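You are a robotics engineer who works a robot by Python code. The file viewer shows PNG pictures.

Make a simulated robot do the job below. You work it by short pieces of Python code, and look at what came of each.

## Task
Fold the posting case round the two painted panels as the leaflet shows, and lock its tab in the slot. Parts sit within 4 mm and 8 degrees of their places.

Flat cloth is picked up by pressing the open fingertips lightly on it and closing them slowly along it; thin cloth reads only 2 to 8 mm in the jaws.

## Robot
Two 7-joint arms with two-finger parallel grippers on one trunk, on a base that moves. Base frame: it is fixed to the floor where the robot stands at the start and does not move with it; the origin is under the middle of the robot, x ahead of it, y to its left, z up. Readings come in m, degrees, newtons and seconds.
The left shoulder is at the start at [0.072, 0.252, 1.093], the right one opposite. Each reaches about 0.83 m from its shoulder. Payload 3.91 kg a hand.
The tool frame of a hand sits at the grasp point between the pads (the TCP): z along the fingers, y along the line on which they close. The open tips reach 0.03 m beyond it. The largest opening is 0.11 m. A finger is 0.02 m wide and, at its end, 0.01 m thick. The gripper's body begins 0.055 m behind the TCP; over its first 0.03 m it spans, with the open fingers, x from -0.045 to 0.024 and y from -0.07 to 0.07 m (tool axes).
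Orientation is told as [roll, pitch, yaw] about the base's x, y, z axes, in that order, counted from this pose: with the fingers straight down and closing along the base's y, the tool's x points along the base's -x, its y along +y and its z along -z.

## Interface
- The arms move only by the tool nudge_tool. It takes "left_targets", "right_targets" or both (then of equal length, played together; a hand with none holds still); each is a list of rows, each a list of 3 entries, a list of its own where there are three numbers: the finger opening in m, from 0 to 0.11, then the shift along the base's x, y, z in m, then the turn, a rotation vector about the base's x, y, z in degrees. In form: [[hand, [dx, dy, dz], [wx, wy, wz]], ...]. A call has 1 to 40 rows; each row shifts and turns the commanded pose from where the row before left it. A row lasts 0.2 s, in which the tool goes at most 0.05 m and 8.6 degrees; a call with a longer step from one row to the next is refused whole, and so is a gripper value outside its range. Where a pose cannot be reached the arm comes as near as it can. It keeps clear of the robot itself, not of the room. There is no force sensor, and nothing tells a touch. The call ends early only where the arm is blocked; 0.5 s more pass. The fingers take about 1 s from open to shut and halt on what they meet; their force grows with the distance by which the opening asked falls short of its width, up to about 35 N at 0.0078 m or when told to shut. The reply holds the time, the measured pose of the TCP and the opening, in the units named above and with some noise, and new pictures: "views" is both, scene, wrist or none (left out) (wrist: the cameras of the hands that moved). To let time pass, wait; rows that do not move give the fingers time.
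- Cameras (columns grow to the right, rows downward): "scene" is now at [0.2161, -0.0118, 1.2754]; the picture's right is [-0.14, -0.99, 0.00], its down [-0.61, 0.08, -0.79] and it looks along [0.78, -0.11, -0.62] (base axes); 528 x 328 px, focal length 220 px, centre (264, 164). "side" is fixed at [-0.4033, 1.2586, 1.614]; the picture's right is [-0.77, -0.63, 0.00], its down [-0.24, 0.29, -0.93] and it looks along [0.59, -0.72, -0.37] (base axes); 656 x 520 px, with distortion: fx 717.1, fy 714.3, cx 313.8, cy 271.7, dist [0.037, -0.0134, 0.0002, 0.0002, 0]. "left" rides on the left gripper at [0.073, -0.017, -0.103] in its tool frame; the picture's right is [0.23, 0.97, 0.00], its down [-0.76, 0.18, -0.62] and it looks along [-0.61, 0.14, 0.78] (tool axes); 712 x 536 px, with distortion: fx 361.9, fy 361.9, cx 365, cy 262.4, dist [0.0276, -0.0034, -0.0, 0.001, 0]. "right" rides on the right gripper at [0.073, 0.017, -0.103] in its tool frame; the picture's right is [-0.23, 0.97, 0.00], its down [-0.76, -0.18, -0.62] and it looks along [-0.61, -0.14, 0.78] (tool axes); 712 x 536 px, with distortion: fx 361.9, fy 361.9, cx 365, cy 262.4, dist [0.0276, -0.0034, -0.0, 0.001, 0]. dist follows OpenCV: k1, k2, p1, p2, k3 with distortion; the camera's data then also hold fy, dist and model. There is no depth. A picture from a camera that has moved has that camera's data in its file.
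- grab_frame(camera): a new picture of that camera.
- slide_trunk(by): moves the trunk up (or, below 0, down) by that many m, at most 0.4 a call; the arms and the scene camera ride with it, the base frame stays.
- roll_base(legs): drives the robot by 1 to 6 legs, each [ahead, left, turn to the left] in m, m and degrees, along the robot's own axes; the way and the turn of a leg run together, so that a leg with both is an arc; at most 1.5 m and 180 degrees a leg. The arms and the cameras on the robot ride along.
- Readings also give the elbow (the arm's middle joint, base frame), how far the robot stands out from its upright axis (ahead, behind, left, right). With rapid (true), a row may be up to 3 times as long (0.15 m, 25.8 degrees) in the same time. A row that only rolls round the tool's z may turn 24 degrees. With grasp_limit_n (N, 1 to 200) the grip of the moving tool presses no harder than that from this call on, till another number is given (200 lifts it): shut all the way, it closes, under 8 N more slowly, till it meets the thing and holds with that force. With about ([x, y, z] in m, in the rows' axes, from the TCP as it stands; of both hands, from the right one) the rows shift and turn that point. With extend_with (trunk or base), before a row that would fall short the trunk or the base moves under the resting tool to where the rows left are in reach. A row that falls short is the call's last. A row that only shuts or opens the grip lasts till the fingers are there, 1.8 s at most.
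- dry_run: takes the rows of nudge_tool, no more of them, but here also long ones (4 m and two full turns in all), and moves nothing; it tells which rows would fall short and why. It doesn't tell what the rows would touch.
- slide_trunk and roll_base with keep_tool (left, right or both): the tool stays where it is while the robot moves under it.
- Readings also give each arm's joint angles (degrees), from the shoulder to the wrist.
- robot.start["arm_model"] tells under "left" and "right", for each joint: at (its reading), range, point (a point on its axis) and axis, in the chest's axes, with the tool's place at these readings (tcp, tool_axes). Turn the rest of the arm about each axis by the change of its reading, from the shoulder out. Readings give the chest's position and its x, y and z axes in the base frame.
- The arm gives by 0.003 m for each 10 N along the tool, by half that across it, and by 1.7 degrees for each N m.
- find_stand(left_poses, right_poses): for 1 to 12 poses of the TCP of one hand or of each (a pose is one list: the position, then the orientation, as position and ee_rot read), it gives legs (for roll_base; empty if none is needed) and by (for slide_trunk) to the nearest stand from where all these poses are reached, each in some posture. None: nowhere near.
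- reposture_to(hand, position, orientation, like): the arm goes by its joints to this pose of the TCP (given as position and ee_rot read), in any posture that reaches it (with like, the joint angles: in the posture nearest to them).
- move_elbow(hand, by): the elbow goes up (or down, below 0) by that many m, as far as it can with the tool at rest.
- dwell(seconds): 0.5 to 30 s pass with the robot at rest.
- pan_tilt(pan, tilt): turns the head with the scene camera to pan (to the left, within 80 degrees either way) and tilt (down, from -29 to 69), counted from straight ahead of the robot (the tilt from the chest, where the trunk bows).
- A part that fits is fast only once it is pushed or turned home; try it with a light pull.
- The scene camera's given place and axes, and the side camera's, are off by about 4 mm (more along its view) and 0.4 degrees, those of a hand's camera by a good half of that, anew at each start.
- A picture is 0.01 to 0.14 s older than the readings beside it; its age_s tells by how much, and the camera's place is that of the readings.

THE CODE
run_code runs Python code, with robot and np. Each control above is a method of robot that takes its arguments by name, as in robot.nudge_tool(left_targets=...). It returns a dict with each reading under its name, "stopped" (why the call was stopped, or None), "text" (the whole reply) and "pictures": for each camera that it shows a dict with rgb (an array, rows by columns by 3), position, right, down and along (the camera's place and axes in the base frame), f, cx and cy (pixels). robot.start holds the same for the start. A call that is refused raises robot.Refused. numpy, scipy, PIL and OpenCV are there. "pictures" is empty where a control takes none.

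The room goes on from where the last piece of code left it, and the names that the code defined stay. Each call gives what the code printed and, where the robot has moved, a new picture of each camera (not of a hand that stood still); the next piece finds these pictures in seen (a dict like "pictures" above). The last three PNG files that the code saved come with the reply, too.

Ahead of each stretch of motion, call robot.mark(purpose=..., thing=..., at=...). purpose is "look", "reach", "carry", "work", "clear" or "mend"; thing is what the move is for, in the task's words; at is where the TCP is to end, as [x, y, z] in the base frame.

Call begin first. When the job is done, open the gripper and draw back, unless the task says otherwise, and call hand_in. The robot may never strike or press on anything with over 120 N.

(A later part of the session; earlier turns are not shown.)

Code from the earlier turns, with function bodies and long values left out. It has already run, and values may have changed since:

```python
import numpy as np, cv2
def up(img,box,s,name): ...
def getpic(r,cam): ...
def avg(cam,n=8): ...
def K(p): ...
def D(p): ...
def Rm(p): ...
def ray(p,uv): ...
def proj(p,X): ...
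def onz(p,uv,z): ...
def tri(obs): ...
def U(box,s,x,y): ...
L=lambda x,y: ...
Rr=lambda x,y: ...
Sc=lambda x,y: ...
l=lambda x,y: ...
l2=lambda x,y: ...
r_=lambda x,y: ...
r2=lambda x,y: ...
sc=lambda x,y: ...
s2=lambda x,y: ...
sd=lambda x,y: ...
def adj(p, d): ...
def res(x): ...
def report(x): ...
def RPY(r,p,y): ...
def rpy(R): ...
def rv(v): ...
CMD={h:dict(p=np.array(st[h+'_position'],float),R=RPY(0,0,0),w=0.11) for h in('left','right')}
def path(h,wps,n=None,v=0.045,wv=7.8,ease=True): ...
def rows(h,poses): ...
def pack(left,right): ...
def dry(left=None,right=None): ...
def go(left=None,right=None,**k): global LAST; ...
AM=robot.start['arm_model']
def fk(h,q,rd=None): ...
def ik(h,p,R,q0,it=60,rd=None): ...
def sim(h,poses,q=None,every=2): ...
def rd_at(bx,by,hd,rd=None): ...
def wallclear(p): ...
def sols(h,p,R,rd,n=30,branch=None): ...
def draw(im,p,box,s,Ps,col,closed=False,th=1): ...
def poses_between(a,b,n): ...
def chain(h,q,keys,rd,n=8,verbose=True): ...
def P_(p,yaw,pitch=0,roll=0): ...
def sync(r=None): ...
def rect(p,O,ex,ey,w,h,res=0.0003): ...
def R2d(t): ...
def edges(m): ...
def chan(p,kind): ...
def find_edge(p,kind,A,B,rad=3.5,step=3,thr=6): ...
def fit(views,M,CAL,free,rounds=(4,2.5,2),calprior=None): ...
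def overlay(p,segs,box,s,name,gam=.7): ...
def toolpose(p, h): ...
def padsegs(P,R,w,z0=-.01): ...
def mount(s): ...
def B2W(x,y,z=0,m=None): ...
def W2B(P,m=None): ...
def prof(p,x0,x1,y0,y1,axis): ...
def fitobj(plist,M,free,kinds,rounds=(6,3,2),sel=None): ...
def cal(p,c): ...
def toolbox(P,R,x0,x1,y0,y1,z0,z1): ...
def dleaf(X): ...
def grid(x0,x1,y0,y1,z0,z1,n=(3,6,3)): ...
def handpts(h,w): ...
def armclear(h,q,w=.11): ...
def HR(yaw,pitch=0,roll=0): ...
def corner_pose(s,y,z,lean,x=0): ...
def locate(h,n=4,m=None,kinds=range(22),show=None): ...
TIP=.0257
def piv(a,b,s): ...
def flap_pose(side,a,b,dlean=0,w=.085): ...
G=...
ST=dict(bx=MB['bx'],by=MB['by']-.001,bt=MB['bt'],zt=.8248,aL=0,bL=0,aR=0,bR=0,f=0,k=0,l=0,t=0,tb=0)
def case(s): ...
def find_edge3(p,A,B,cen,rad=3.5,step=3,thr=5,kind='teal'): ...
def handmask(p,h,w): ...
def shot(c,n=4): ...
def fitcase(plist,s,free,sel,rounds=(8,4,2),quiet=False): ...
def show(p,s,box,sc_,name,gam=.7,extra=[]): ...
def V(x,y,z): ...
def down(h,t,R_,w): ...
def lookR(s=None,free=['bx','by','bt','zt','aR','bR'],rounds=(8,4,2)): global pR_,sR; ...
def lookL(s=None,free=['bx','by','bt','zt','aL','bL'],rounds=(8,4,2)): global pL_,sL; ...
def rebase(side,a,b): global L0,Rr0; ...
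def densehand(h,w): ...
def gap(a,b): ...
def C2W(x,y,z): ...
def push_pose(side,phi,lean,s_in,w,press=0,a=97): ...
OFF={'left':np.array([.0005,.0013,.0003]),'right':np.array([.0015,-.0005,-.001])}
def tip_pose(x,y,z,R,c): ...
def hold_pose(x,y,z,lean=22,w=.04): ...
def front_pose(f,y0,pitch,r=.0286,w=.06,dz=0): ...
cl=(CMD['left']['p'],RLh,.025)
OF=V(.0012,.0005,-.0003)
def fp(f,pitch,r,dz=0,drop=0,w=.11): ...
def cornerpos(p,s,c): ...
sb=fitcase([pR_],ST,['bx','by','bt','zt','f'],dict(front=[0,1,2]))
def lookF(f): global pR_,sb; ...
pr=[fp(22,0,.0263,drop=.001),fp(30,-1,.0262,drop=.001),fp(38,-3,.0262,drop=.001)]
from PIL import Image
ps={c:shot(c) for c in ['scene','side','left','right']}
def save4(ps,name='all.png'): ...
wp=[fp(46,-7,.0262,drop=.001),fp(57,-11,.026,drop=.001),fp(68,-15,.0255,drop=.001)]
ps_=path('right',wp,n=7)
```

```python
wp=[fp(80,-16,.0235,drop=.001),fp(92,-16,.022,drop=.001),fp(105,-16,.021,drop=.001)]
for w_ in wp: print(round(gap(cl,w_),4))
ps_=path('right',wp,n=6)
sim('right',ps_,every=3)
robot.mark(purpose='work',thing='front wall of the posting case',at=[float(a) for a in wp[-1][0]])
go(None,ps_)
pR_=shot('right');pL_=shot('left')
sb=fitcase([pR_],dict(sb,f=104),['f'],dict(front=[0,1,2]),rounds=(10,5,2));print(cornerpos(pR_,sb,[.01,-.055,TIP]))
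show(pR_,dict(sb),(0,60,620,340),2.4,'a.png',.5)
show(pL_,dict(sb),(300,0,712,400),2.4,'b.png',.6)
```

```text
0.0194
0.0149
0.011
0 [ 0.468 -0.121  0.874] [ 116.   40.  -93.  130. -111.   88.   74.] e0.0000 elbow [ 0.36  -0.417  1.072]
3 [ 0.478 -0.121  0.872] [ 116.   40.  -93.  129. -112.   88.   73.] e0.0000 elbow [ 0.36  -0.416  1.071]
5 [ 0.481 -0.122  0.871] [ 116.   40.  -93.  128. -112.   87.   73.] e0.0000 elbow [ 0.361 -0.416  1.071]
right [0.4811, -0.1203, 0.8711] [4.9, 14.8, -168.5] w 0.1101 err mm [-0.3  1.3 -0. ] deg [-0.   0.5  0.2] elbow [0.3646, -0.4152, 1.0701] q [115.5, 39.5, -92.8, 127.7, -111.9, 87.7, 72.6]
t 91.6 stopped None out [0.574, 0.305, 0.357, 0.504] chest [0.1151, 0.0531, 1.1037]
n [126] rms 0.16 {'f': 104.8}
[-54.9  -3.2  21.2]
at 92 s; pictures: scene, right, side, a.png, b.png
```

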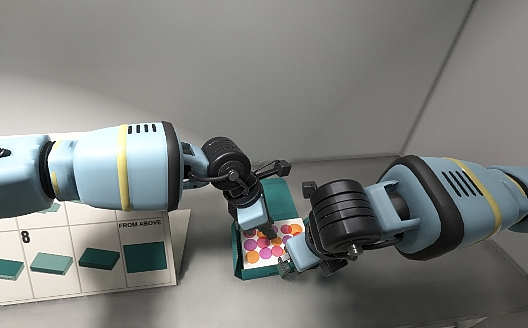

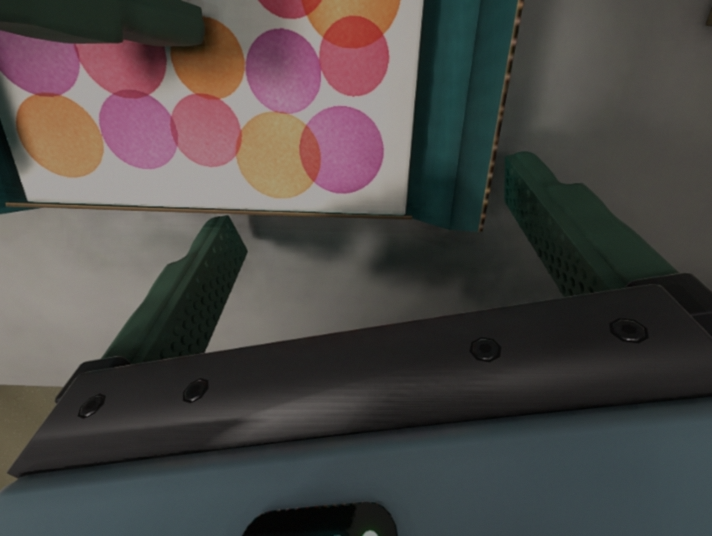

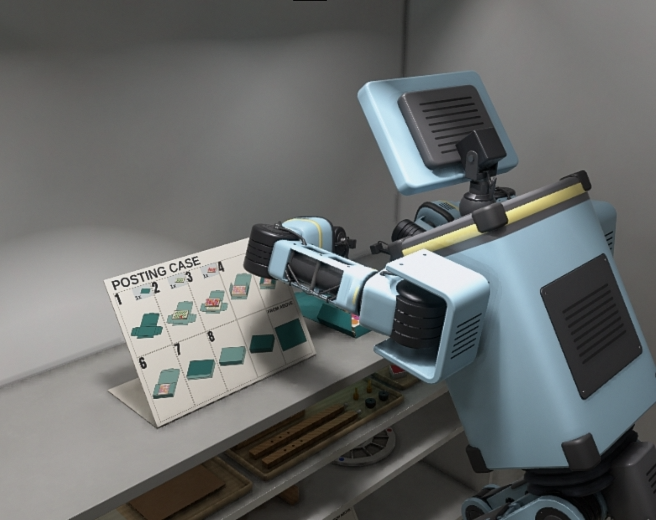

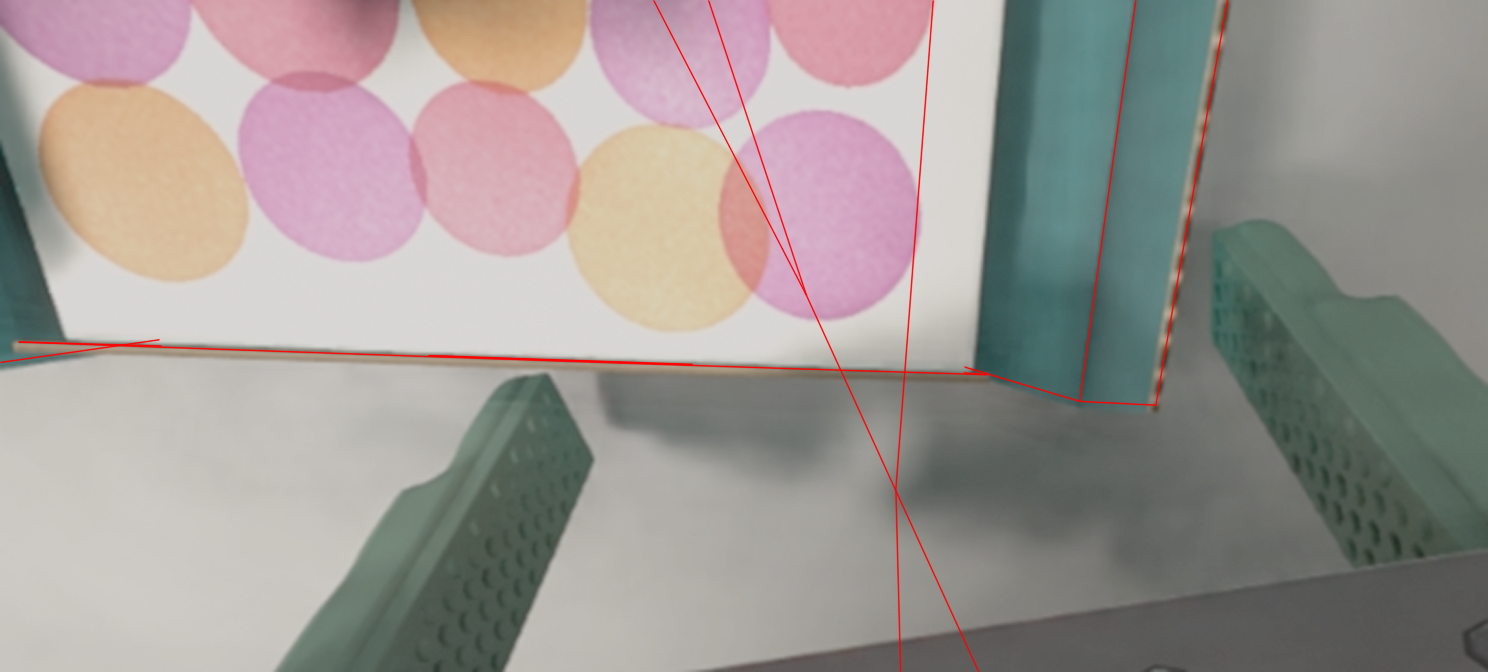

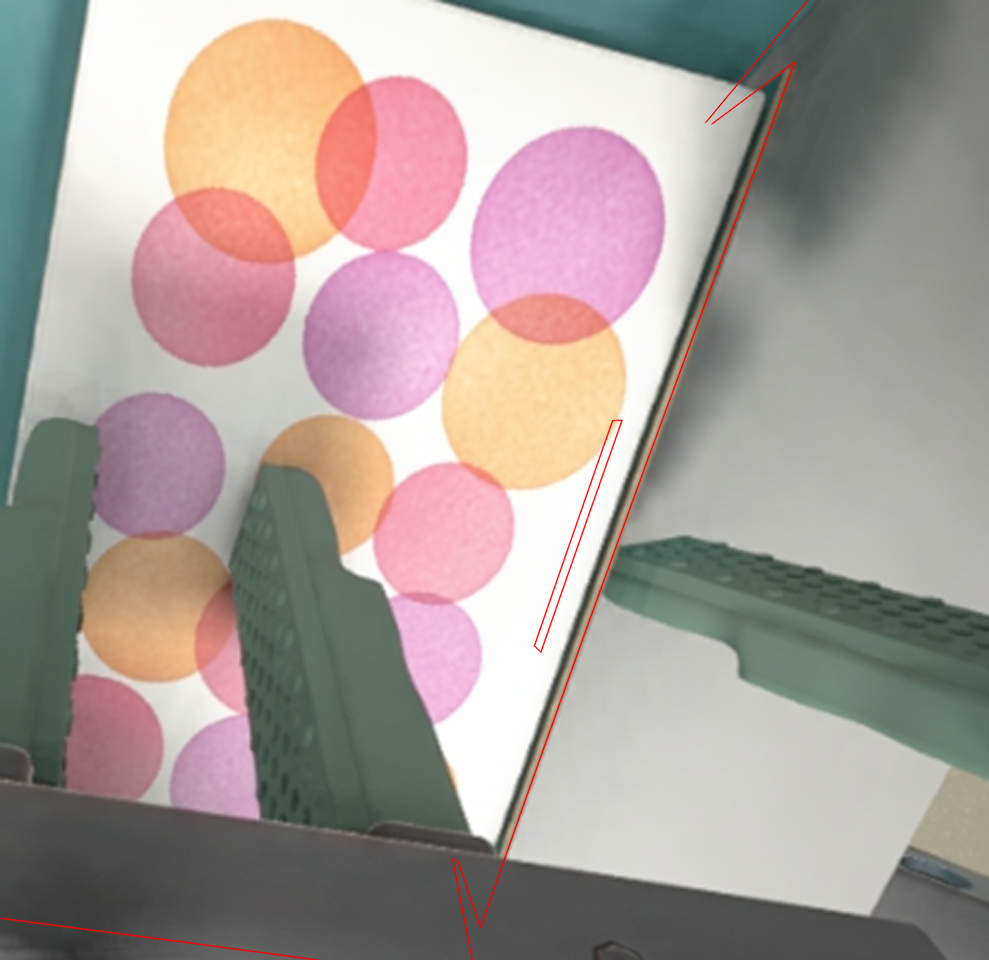

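```python
import time,datetime
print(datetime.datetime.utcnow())
robot.mark(purpose='work',thing='front wall of the posting case',at=[float(a) for a in CMD['right']['p']])
for i in range(4):
    t0=time.time();r=robot.dwell(seconds=30);print(r['time_s'],r['right_position'],r['right_ee_rot'],time.time()-t0)
    if time.time()-t0>100: break
LAST=r
pR_=shot('right')
sb=fitcase([pR_],dict(sb),['f'],dict(front=[0,1,2]),rounds=(10,5,2));print(cornerpos(pR_,sb,[.01,-.055,TIP]))
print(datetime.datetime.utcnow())
```

```text
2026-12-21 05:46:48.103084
121.6 [0.4814, -0.1206, 0.871] [4.9, 14.8, -168.6] 25.601126432418823
151.6 [0.4814, -0.1206, 0.871] [4.9, 14.8, -168.6] 26.536885261535645
181.6 [0.4814, -0.1206, 0.871] [4.9, 14.8, -168.6] 25.478771448135376
211.6 [0.4814, -0.1206, 0.871] [4.9, 14.8, -168.6] 25.07747173309326
n [117] rms 0.19 {'f': 105.1}
[-54.4  -3.5  21.1]
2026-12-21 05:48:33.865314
at 212 s; pictures: scene, side
```

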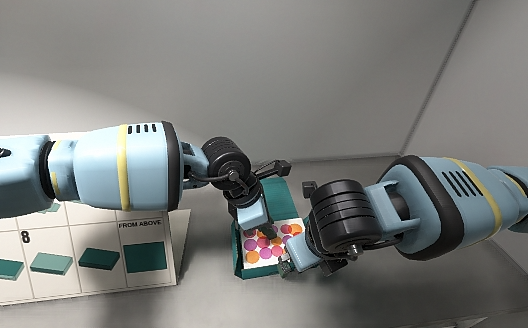

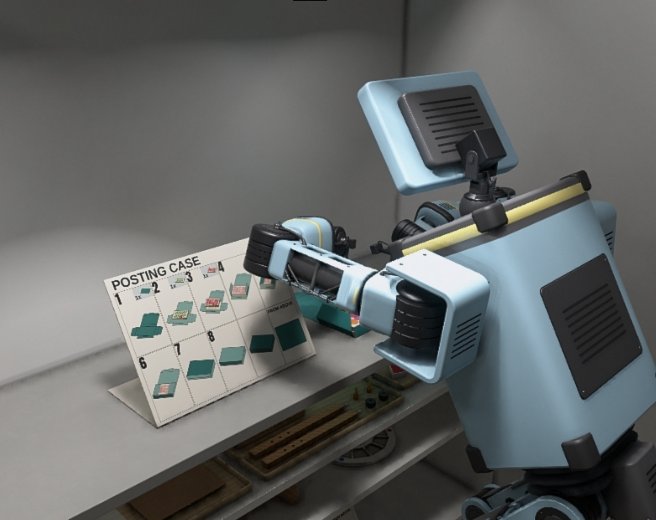

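```python
c=CMD['right'];p0=c['p'].copy()
wp=[(p0+V(-.016,0,0.001),c['R'],.11),(p0+V(-.030,-.004,.022),c['R'],.11)]
print([round(gap(cl,w_),4) for w_ in wp])
ps_=path('right',wp,n=5)
robot.mark(purpose='clear',thing='front wall of the posting case',at=[float(a) for a in wp[-1][0]])
go(None,ps_)
pR_=shot('right');pL_=shot('left')
best=None
for f0 in (55,65,75,85,95):
    s_=fitcase([pR_],dict(sb,f=f0),['f'],dict(front=[0,1,2]),rounds=(10,5,2))
show(pR_,dict(s_),(0,40,620,340),2.4,'a.png',.5)
```

```text
[np.float64(0.0254), np.float64(0.0415)]
right [0.4501, -0.1228, 0.893] [5.0, 15.1, -168.8] w 0.1101 err mm [-1.   0.4 -0.1] deg [-0.1  0.1 -0.1] elbow [0.3574, -0.4229, 1.0808] q [117.3, 41.1, -91.5, 134.4, -109.5, 90.5, 77.1]
t 213.1 stopped None out [0.574, 0.304, 0.357, 0.511] chest [0.1144, 0.0517, 1.1057]
n [12] rms 0.60 {'f': 70.9}
n [135] rms 0.25 {'f': 67.1}
n [135] rms 0.25 {'f': 67.1}
n [15] rms 0.61 {'f': 69.9}
n [4] rms 0.58 {'f': 78.6}
at 213 s; pictures: scene, right, side, a.png
```

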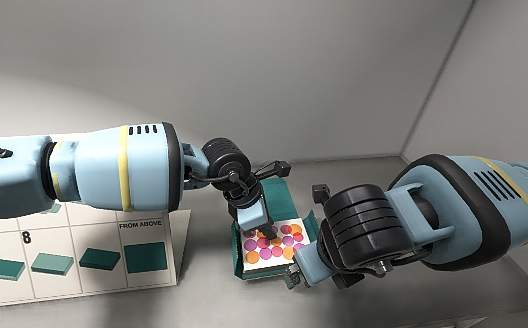

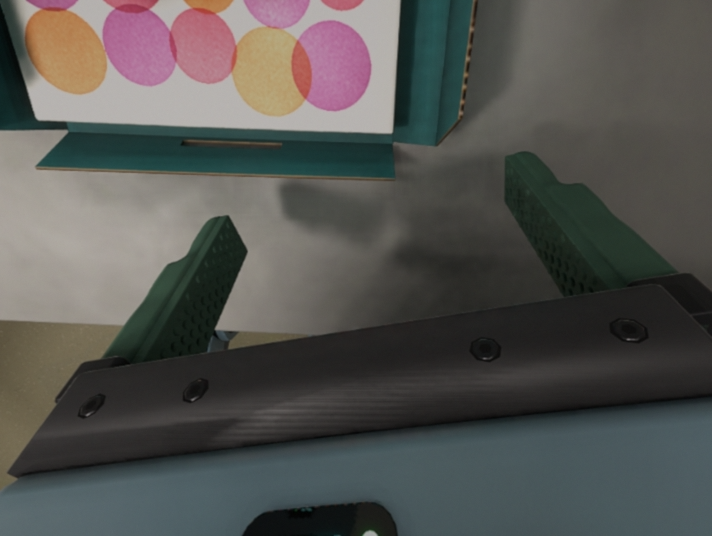

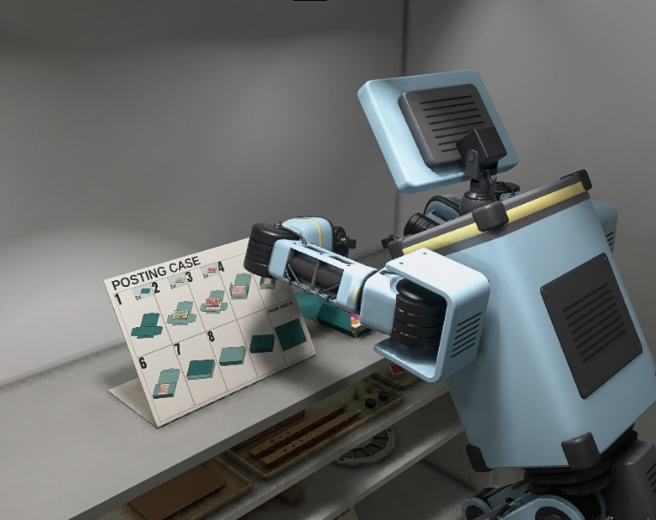

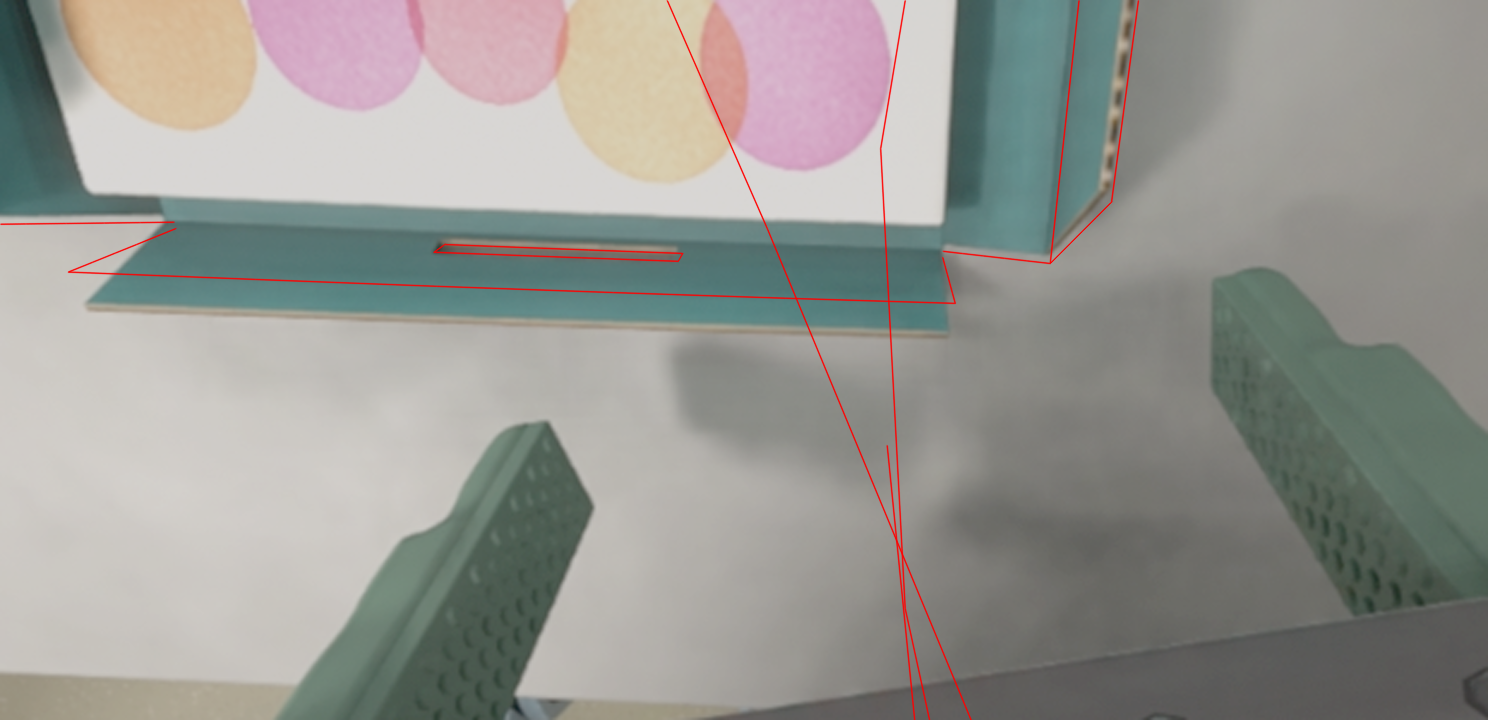

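```python
s_=fitcase([pR_],dict(sb,f=66),['bx','by','bt','zt','f','aR','bR'],dict(front=[0,1,2],wallR=[0,1,2],flapR=[0,1,2]),rounds=(8,4,2))
show(pR_,dict(s_),(0,0,620,300),2.4,'a.png',.5)
s2=fitcase([pL_],dict(sb,f=64),['bx','f'],dict(front=[0,1,2]),rounds=(8,4,2))
show(pL_,dict(s2),(300,0,712,400),2.4,'b.png',.6)
```

```text
n [223] rms 0.13 {'bx': 542.9, 'by': -67.9, 'bt': -4.5, 'zt': 823.9, 'f': 63.8, 'aR': 52.9, 'bR': 39.4}
n [125] rms 0.20 {'bx': 545.1, 'f': 54.4}
at 213 s; pictures: a.png, b.png
```

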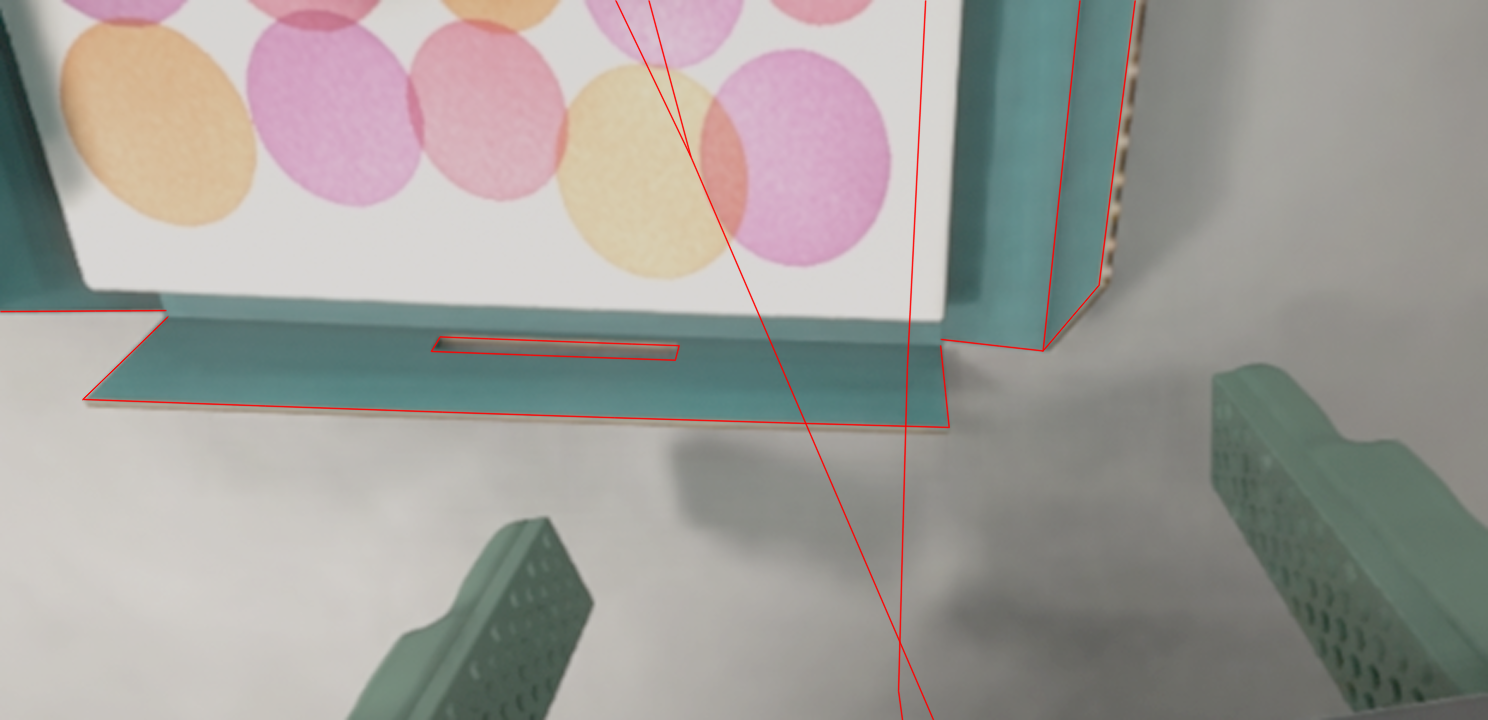

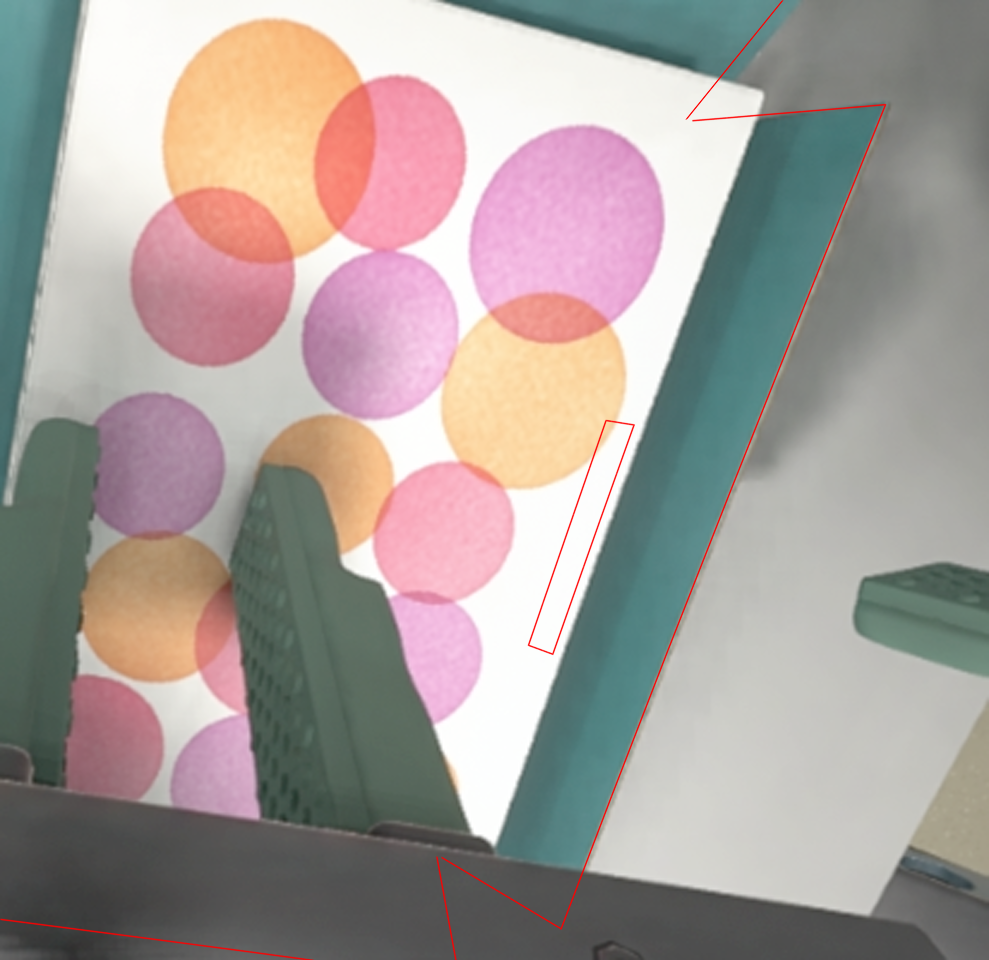

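```python
ST.update(f=63.8,aR=52.9,bR=39.4)
R=HR(90,4,0);p=C2W(.235,0,TIP)
print(p,rpy(R))
r=robot.find_stand(right_poses=[[*map(float,p),*map(float,rpy(R))]]);print(r['text'])
for yaw in (90,270):
  for dx in (0,.02,.04,.05,.06,.08):
    R=HR(yaw,4,0);q0=np.array(LAST['right_joint angles'],float);q0[6]=150 if yaw==90 else -25
    q,e=ik('right',C2W(.235-dx,0,TIP),R,q0,it=200);print(yaw,dx,q.round(0),round(e,4),fk('right',q)[2][3].round(3))
print(AM['right']['range'])
print(fk('right',LAST['right_joint angles'])[2].round(3))
print(fk('left',LAST['left_joint angles'])[2].round(3))
R=HR(90,4,0)
dry(None,[(C2W(.1,-.05,.15),R,.02),(C2W(.235,0,.06),R,.02),(C2W(.235,0,TIP),R,.02)]);
```

```text
[ 0.7761 -0.0867  0.8509] [ 4.    0.   85.32]
legs: [[0.0, 0.0, 60.0]]
by: 0.0
90 0 [115.  -8. -87.  14. -94.  87. 112.] 0.0464 [ 0.437 -0.157  1.067]
90 0.02 [115.  -9. -87.  14. -94.  88. 112.] 0.0293 [ 0.436 -0.154  1.067]
90 0.04 [115.  -9. -87.  14. -94.  89. 112.] 0.0122 [ 0.436 -0.152  1.067]
90 0.05 [115. -10. -87.  14. -93.  89. 112.] 0.003 [ 0.435 -0.148  1.067]
90 0.06 [114.  -3. -88.  27. -93.  90. 119.] 0.0001 [ 0.439 -0.184  1.064]
90 0.08 [114.   4. -88.  43. -93.  90. 128.] 0.0001 [ 0.438 -0.226  1.061]
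270 0 [115.  -8. -87.  14. -94.  87. -68.] 0.0464 [ 0.437 -0.157  1.068]
270 0.02 [115.  -9. -87.  14. -94.  88. -68.] 0.0293 [ 0.436 -0.154  1.067]
270 0.04 [115.  -9. -87.  14. -93.  89. -68.] 0.0122 [ 0.436 -0.152  1.067]
270 0.05 [115. -10. -88.  14. -93.  89. -68.] 0.003 [ 0.435 -0.148  1.067]
270 0.06 [114.  -3. -88.  27. -93.  90. -61.] 0.0001 [ 0.439 -0.184  1.064]
270 0.08 [114.   4. -88.  43. -93.  90. -52.] 0.0001 [ 0.438 -0.226  1.061]
[[-66.0, 170.0], [-23.0, 147.0], [-147.0, 147.0], [2.0, 144.0], [-164.0, 164.0], [-115.0, 115.0], [-172.0, 172.0]]
[[ 0.114 -0.131  1.096]
 [ 0.107 -0.201  1.096]
 [ 0.175 -0.274  1.092]
 [ 0.356 -0.423  1.082]
 [ 0.39  -0.326  1.079]
 [ 0.398 -0.117  1.075]
 [ 0.413 -0.119  1.022]]
[[ 0.15   0.231  1.096]
 [ 0.157  0.301  1.096]
 [ 0.255  0.31   1.108]
 [ 0.489  0.303  1.128]
 [ 0.537  0.215  1.106]
 [ 0.576  0.017  1.051]
 [ 0.574 -0.004  1.   ]]
right hand would fall short: row 2, 3 (row 2: the arm is stretched; short by 0.055 m and 0.0 degrees; no clear posture reaches the last pose from here; it does with the base 0.1 m ahead and 0.0 to the left; with extend_with the robot looks for a place from which the rows are in reach)
at 213 s; pictures: scene, side
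```

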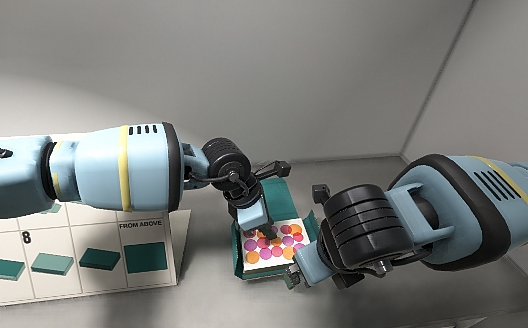

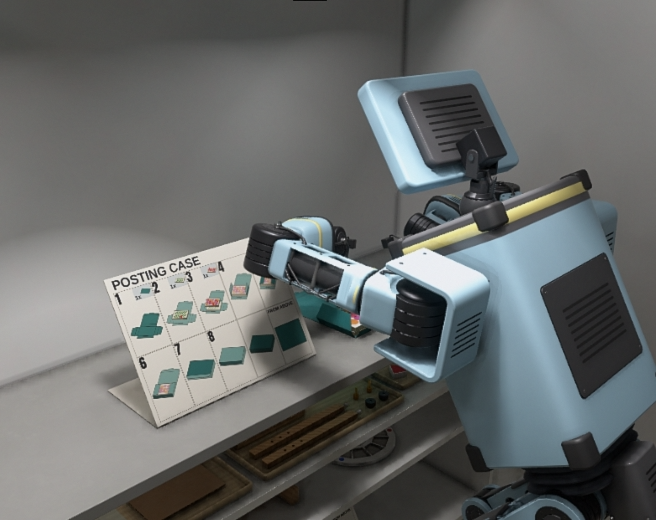

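```python
print(robot.start['text'][:1500])
pics=[k for k,v in globals().items() if isinstance(v,dict) and 'rgb' in v]
for k in pics:
    v=globals()[k];print(k,v['rgb'].shape,np.round(v['position'],2),np.round(v['along'],2))
import os;print(os.listdir('.'))
```

```text
time_s: 0.0
left_position: [0.3621, 0.0467, 1.1559]
left_ee_rot: [0.0, 0.1, 0.0]
left_width: 0.11
left_joint angles: [137.5, 16.3, -62.2, 105.3, -63.0, 115.2, -80.7]
left_elbow: [0.3809, 0.3205, 1.2052]
right_position: [0.2798, -0.236, 1.161]
right_ee_rot: [0.0, -0.1, 0.0]
right_width: 0.1102
right_joint angles: [42.6, 145.9, 26.7, 129.0, -23.6, 80.3, -139.4]
right_elbow: [0.0362, -0.4259, 1.3746]
trunk travel left (down, up): [-0.357, 0.157]
robot x, y, heading: [-0.0001, -0.0017, -0.2]
stands out: [0.45, 0.304, 0.387, 0.504]
chest position: [0.0551, -0.0001, 1.1024]
chest axes: [[0.8638, 0.0, -0.5038], [0.0, 1.0, 0.0], [0.5038, 0.0, 0.8638]]
head pan, tilt: [-7.8, 38.0]
pc (536, 712, 3) [ 0.5  -0.27  0.98] [ 0.19  0.55 -0.81]
aL (536, 712, 3) [ 0.56 -0.    0.95] [-0.08  0.66 -0.75]
aR (536, 712, 3) [ 0.51 -0.27  0.96] [ 0.19  0.56 -0.81]
pL_ (536, 712, 3) [ 0.59 -0.08  1.  ] [-0.12  0.27 -0.96]
pR_ (536, 712, 3) [ 0.49 -0.12  1.01] [-0.38 -0.01 -0.92]
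pS (328, 528, 3) [0.28 0.02 1.28] [ 0.77 -0.19 -0.61]
pD (520, 656, 3) [-0.4   1.26  1.61] [ 0.59 -0.72 -0.37]
['now.json', '.link', '.new', 'a.png', '.mark', 'c.png', '.shown', 'all.png', 'printed.txt', 'left.png', 'pics', 'b.png', 'right.png']
at 213 s; pictures: none, as the robot has not moved
```

```python
P0=robot.start['pictures']
save4({c:P0[c] for c in ['scene','side','left','right']},'a.png')
pr=shot('right');g=(255*(pr['rgb']/255.)**.45).astype(np.uint8)
up(g,(0,260,400,420),3.5,'b.png')
ps_=shot('side');g=(255*(ps_['rgb']/255.)**.5).astype(np.uint8)
up(g,(300,300,656,520),3.5,'c.png')
```

```text
at 213 s; pictures: a.png, b.png, c.png
```

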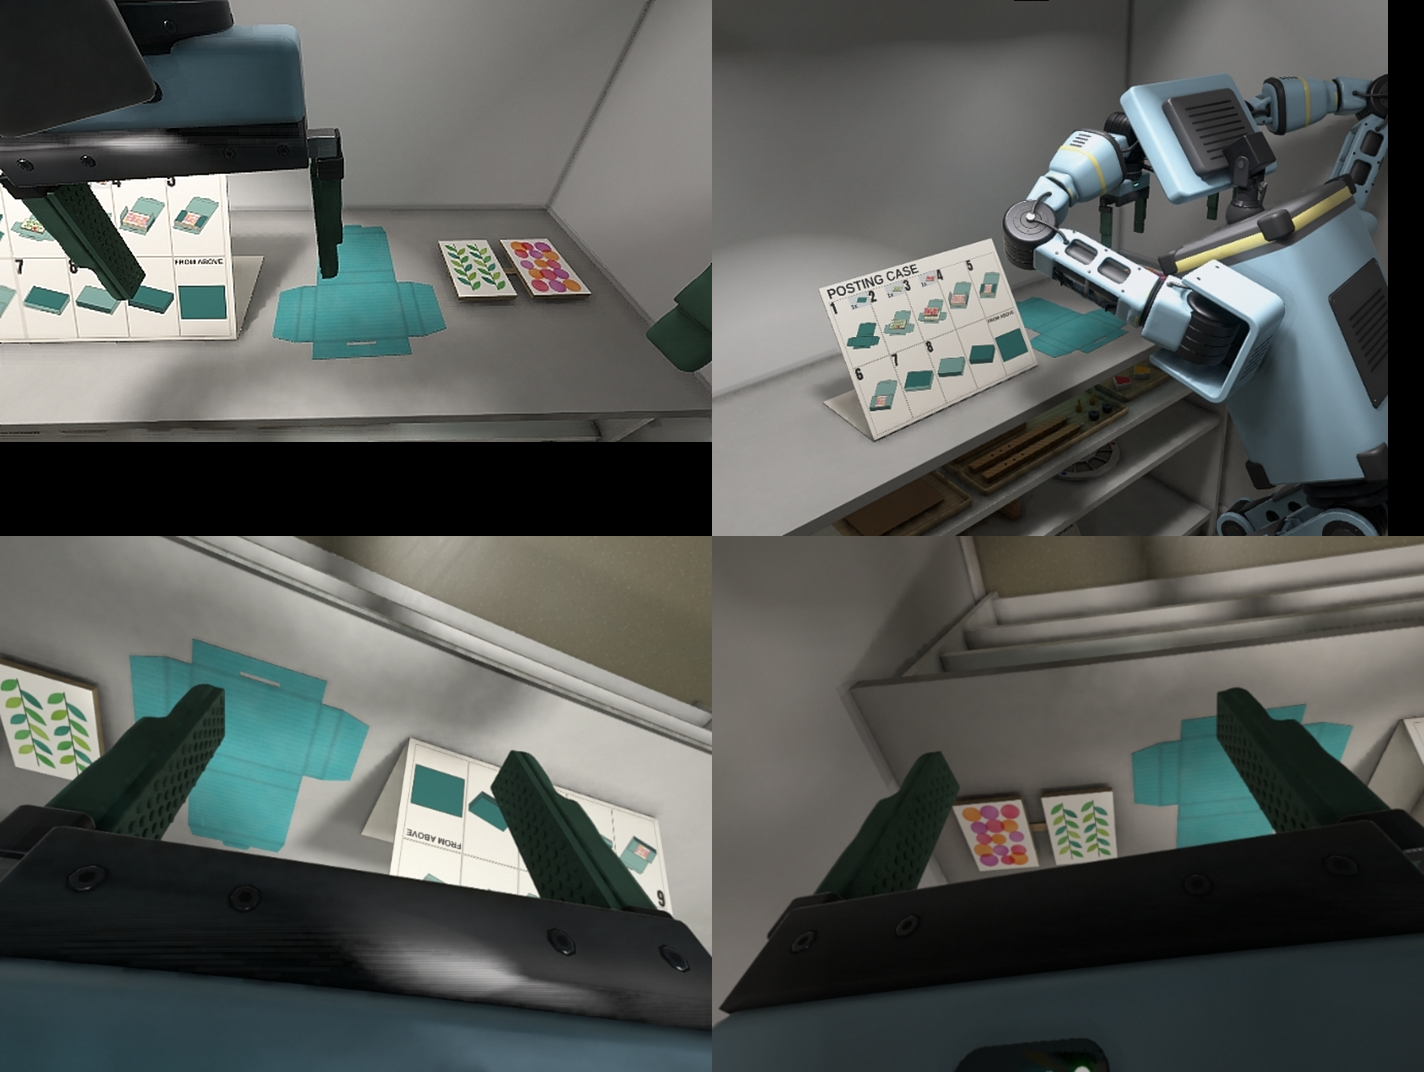

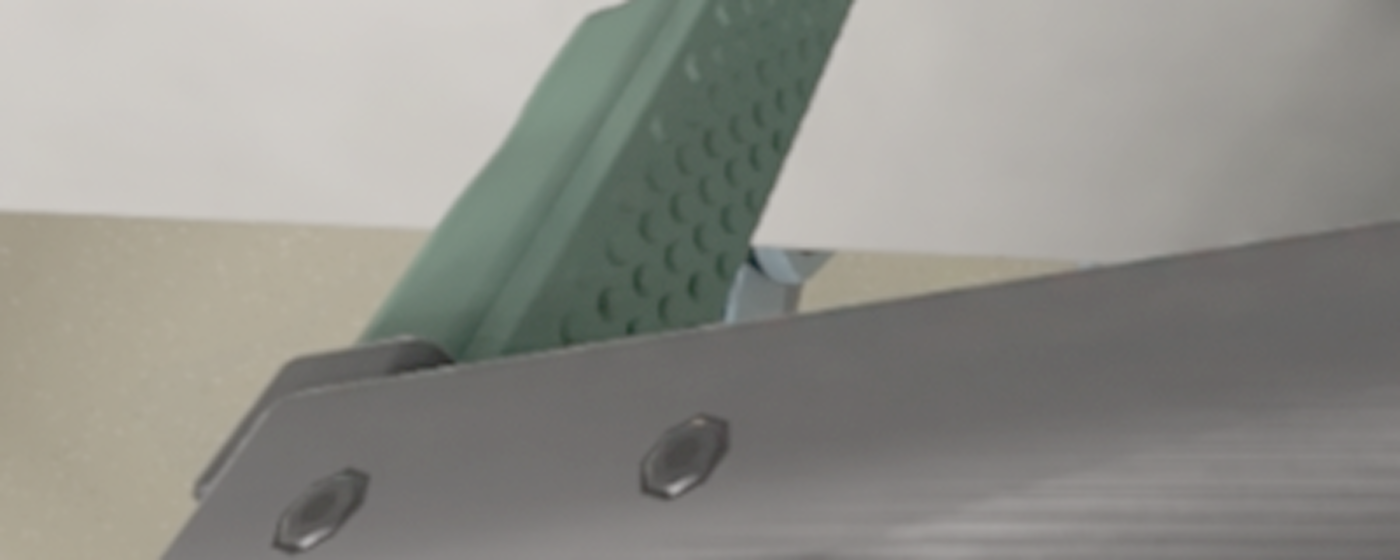

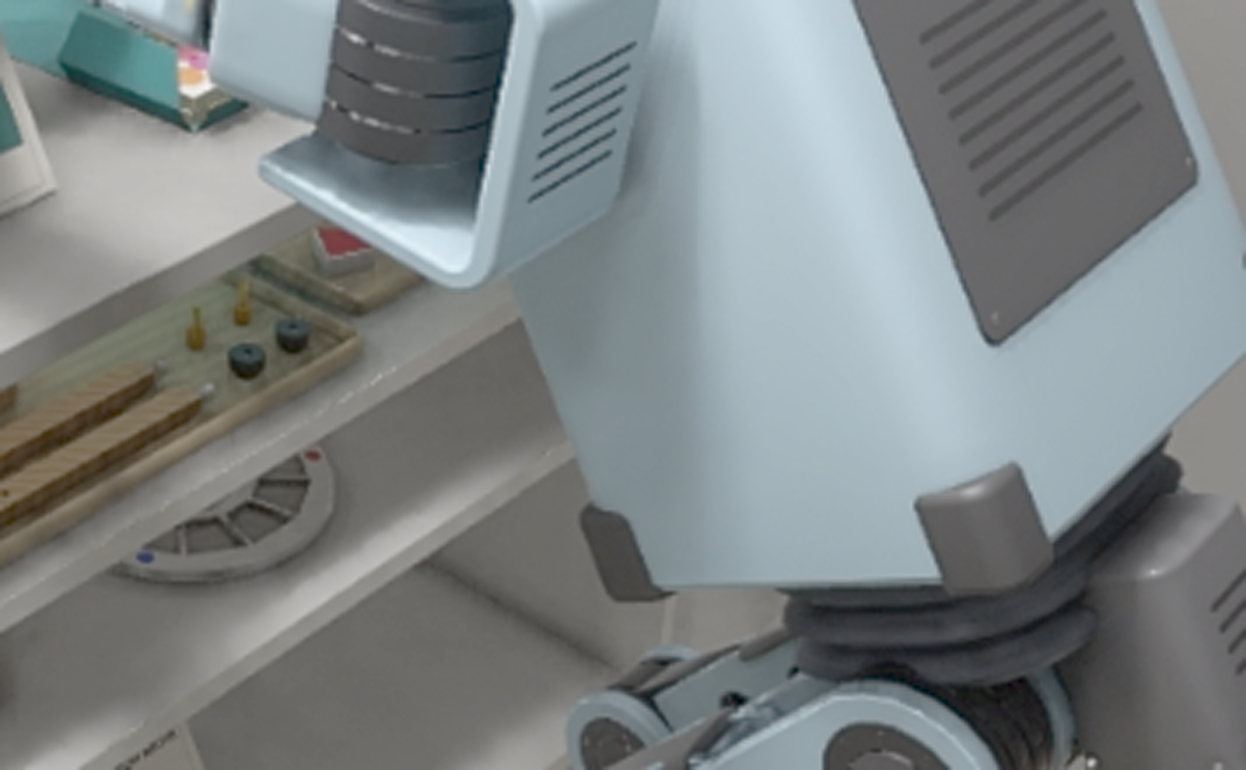

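```python
robot.mark(purpose='look',thing='room between the base and the bench',at=[float(a) for a in CMD['right']['p']])
r=robot.pan_tilt(pan=0,tilt=69);LAST=r
pb=avg('scene',4)
print(pb['position'],pb['along'],pb['right'],pb['down'])
g=(255*(pb['rgb']/255.)**.55).astype(np.uint8);up(g,(0,0,528,328),3,'a.png')
```

```text
[0.2446 0.0389 1.2391] [ 0.3618 -0.0369 -0.9315] [-0.1012 -0.9949  0.0001] [-0.9267  0.0942 -0.3637]
at 214 s; pictures: scene, side, a.png
```

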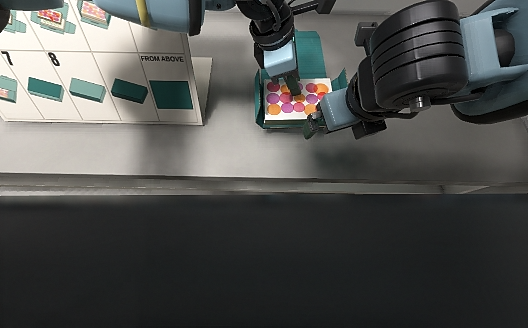

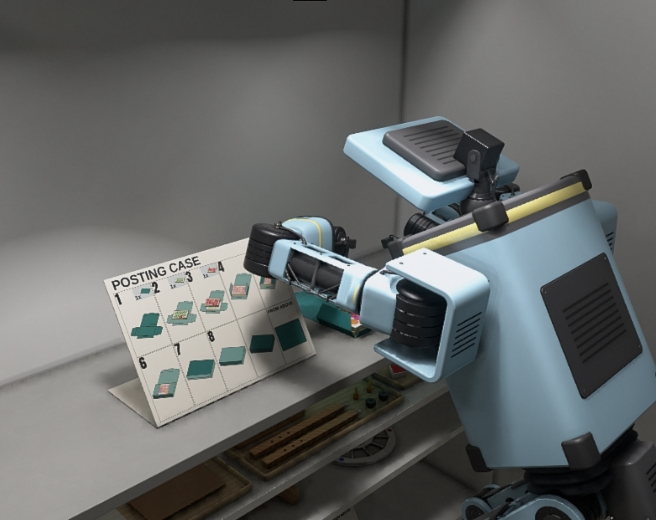

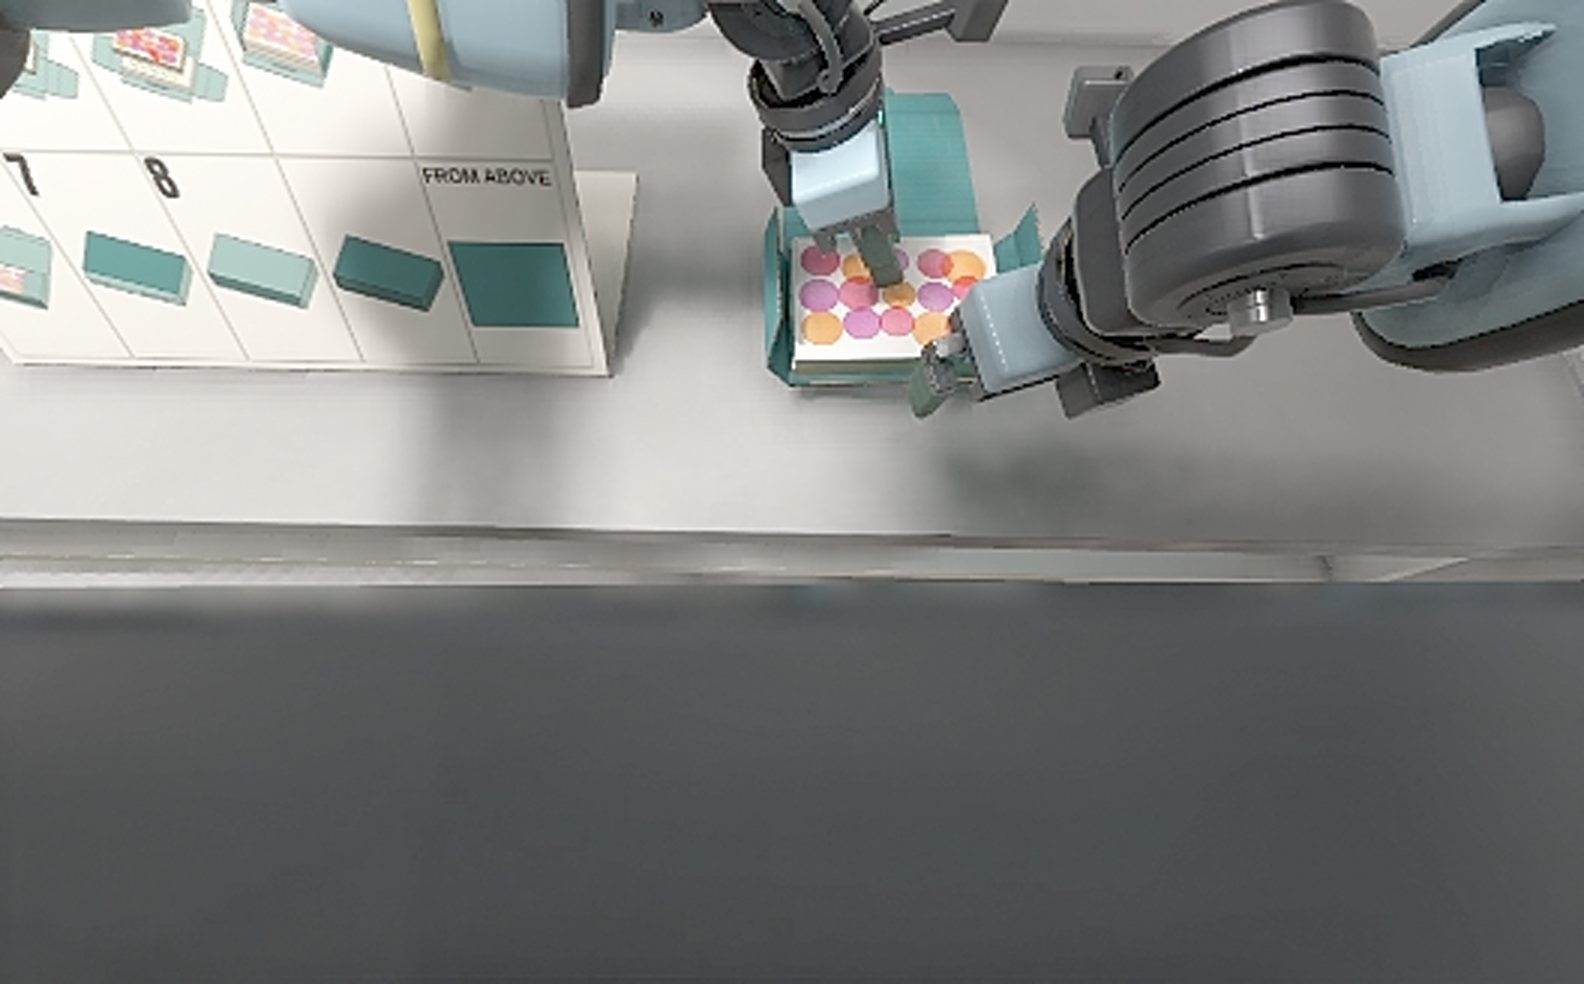

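```python
for c in('left','right'):
    p=P0[c]
    for z in (0.0,0.15,.3):
        print(c,z,[onz(p,[u,0],z)[:2].round(2).tolist() for u in (0,178,356,534,711)])
g=np.vstack([(255*(P0[c]['rgb'][:200]/255.)**.5).astype(np.uint8) for c in('left','right')]);up(g,(0,0,712,400),2.2,'a.png')
print([onz(pb,[u,v],.8237)[:2].round(3) for u,v in ((0,173),(264,177.5),(500,183))])
```

```text
left 0.0 [[0.6, -0.94], [0.48, -0.46], [0.36, 0.02], [0.25, 0.5], [0.15, 0.98]]
left 0.15 [[0.56, -0.82], [0.45, -0.4], [0.35, 0.02], [0.25, 0.45], [0.16, 0.86]]
left 0.3 [[0.52, -0.71], [0.43, -0.35], [0.34, 0.02], [0.26, 0.39], [0.18, 0.75]]
right 0.0 [[0.05, -1.22], [0.15, -0.75], [0.26, -0.26], [0.38, 0.22], [0.5, 0.69]]
right 0.15 [[0.07, -1.11], [0.16, -0.68], [0.26, -0.26], [0.36, 0.17], [0.46, 0.59]]
right 0.3 [[0.09, -0.99], [0.17, -0.62], [0.25, -0.25], [0.34, 0.12], [0.43, 0.48]]
[array([0.44 , 0.549]), array([0.377, 0.025]), array([ 0.319, -0.435])]
at 214 s; pictures: a.png
```

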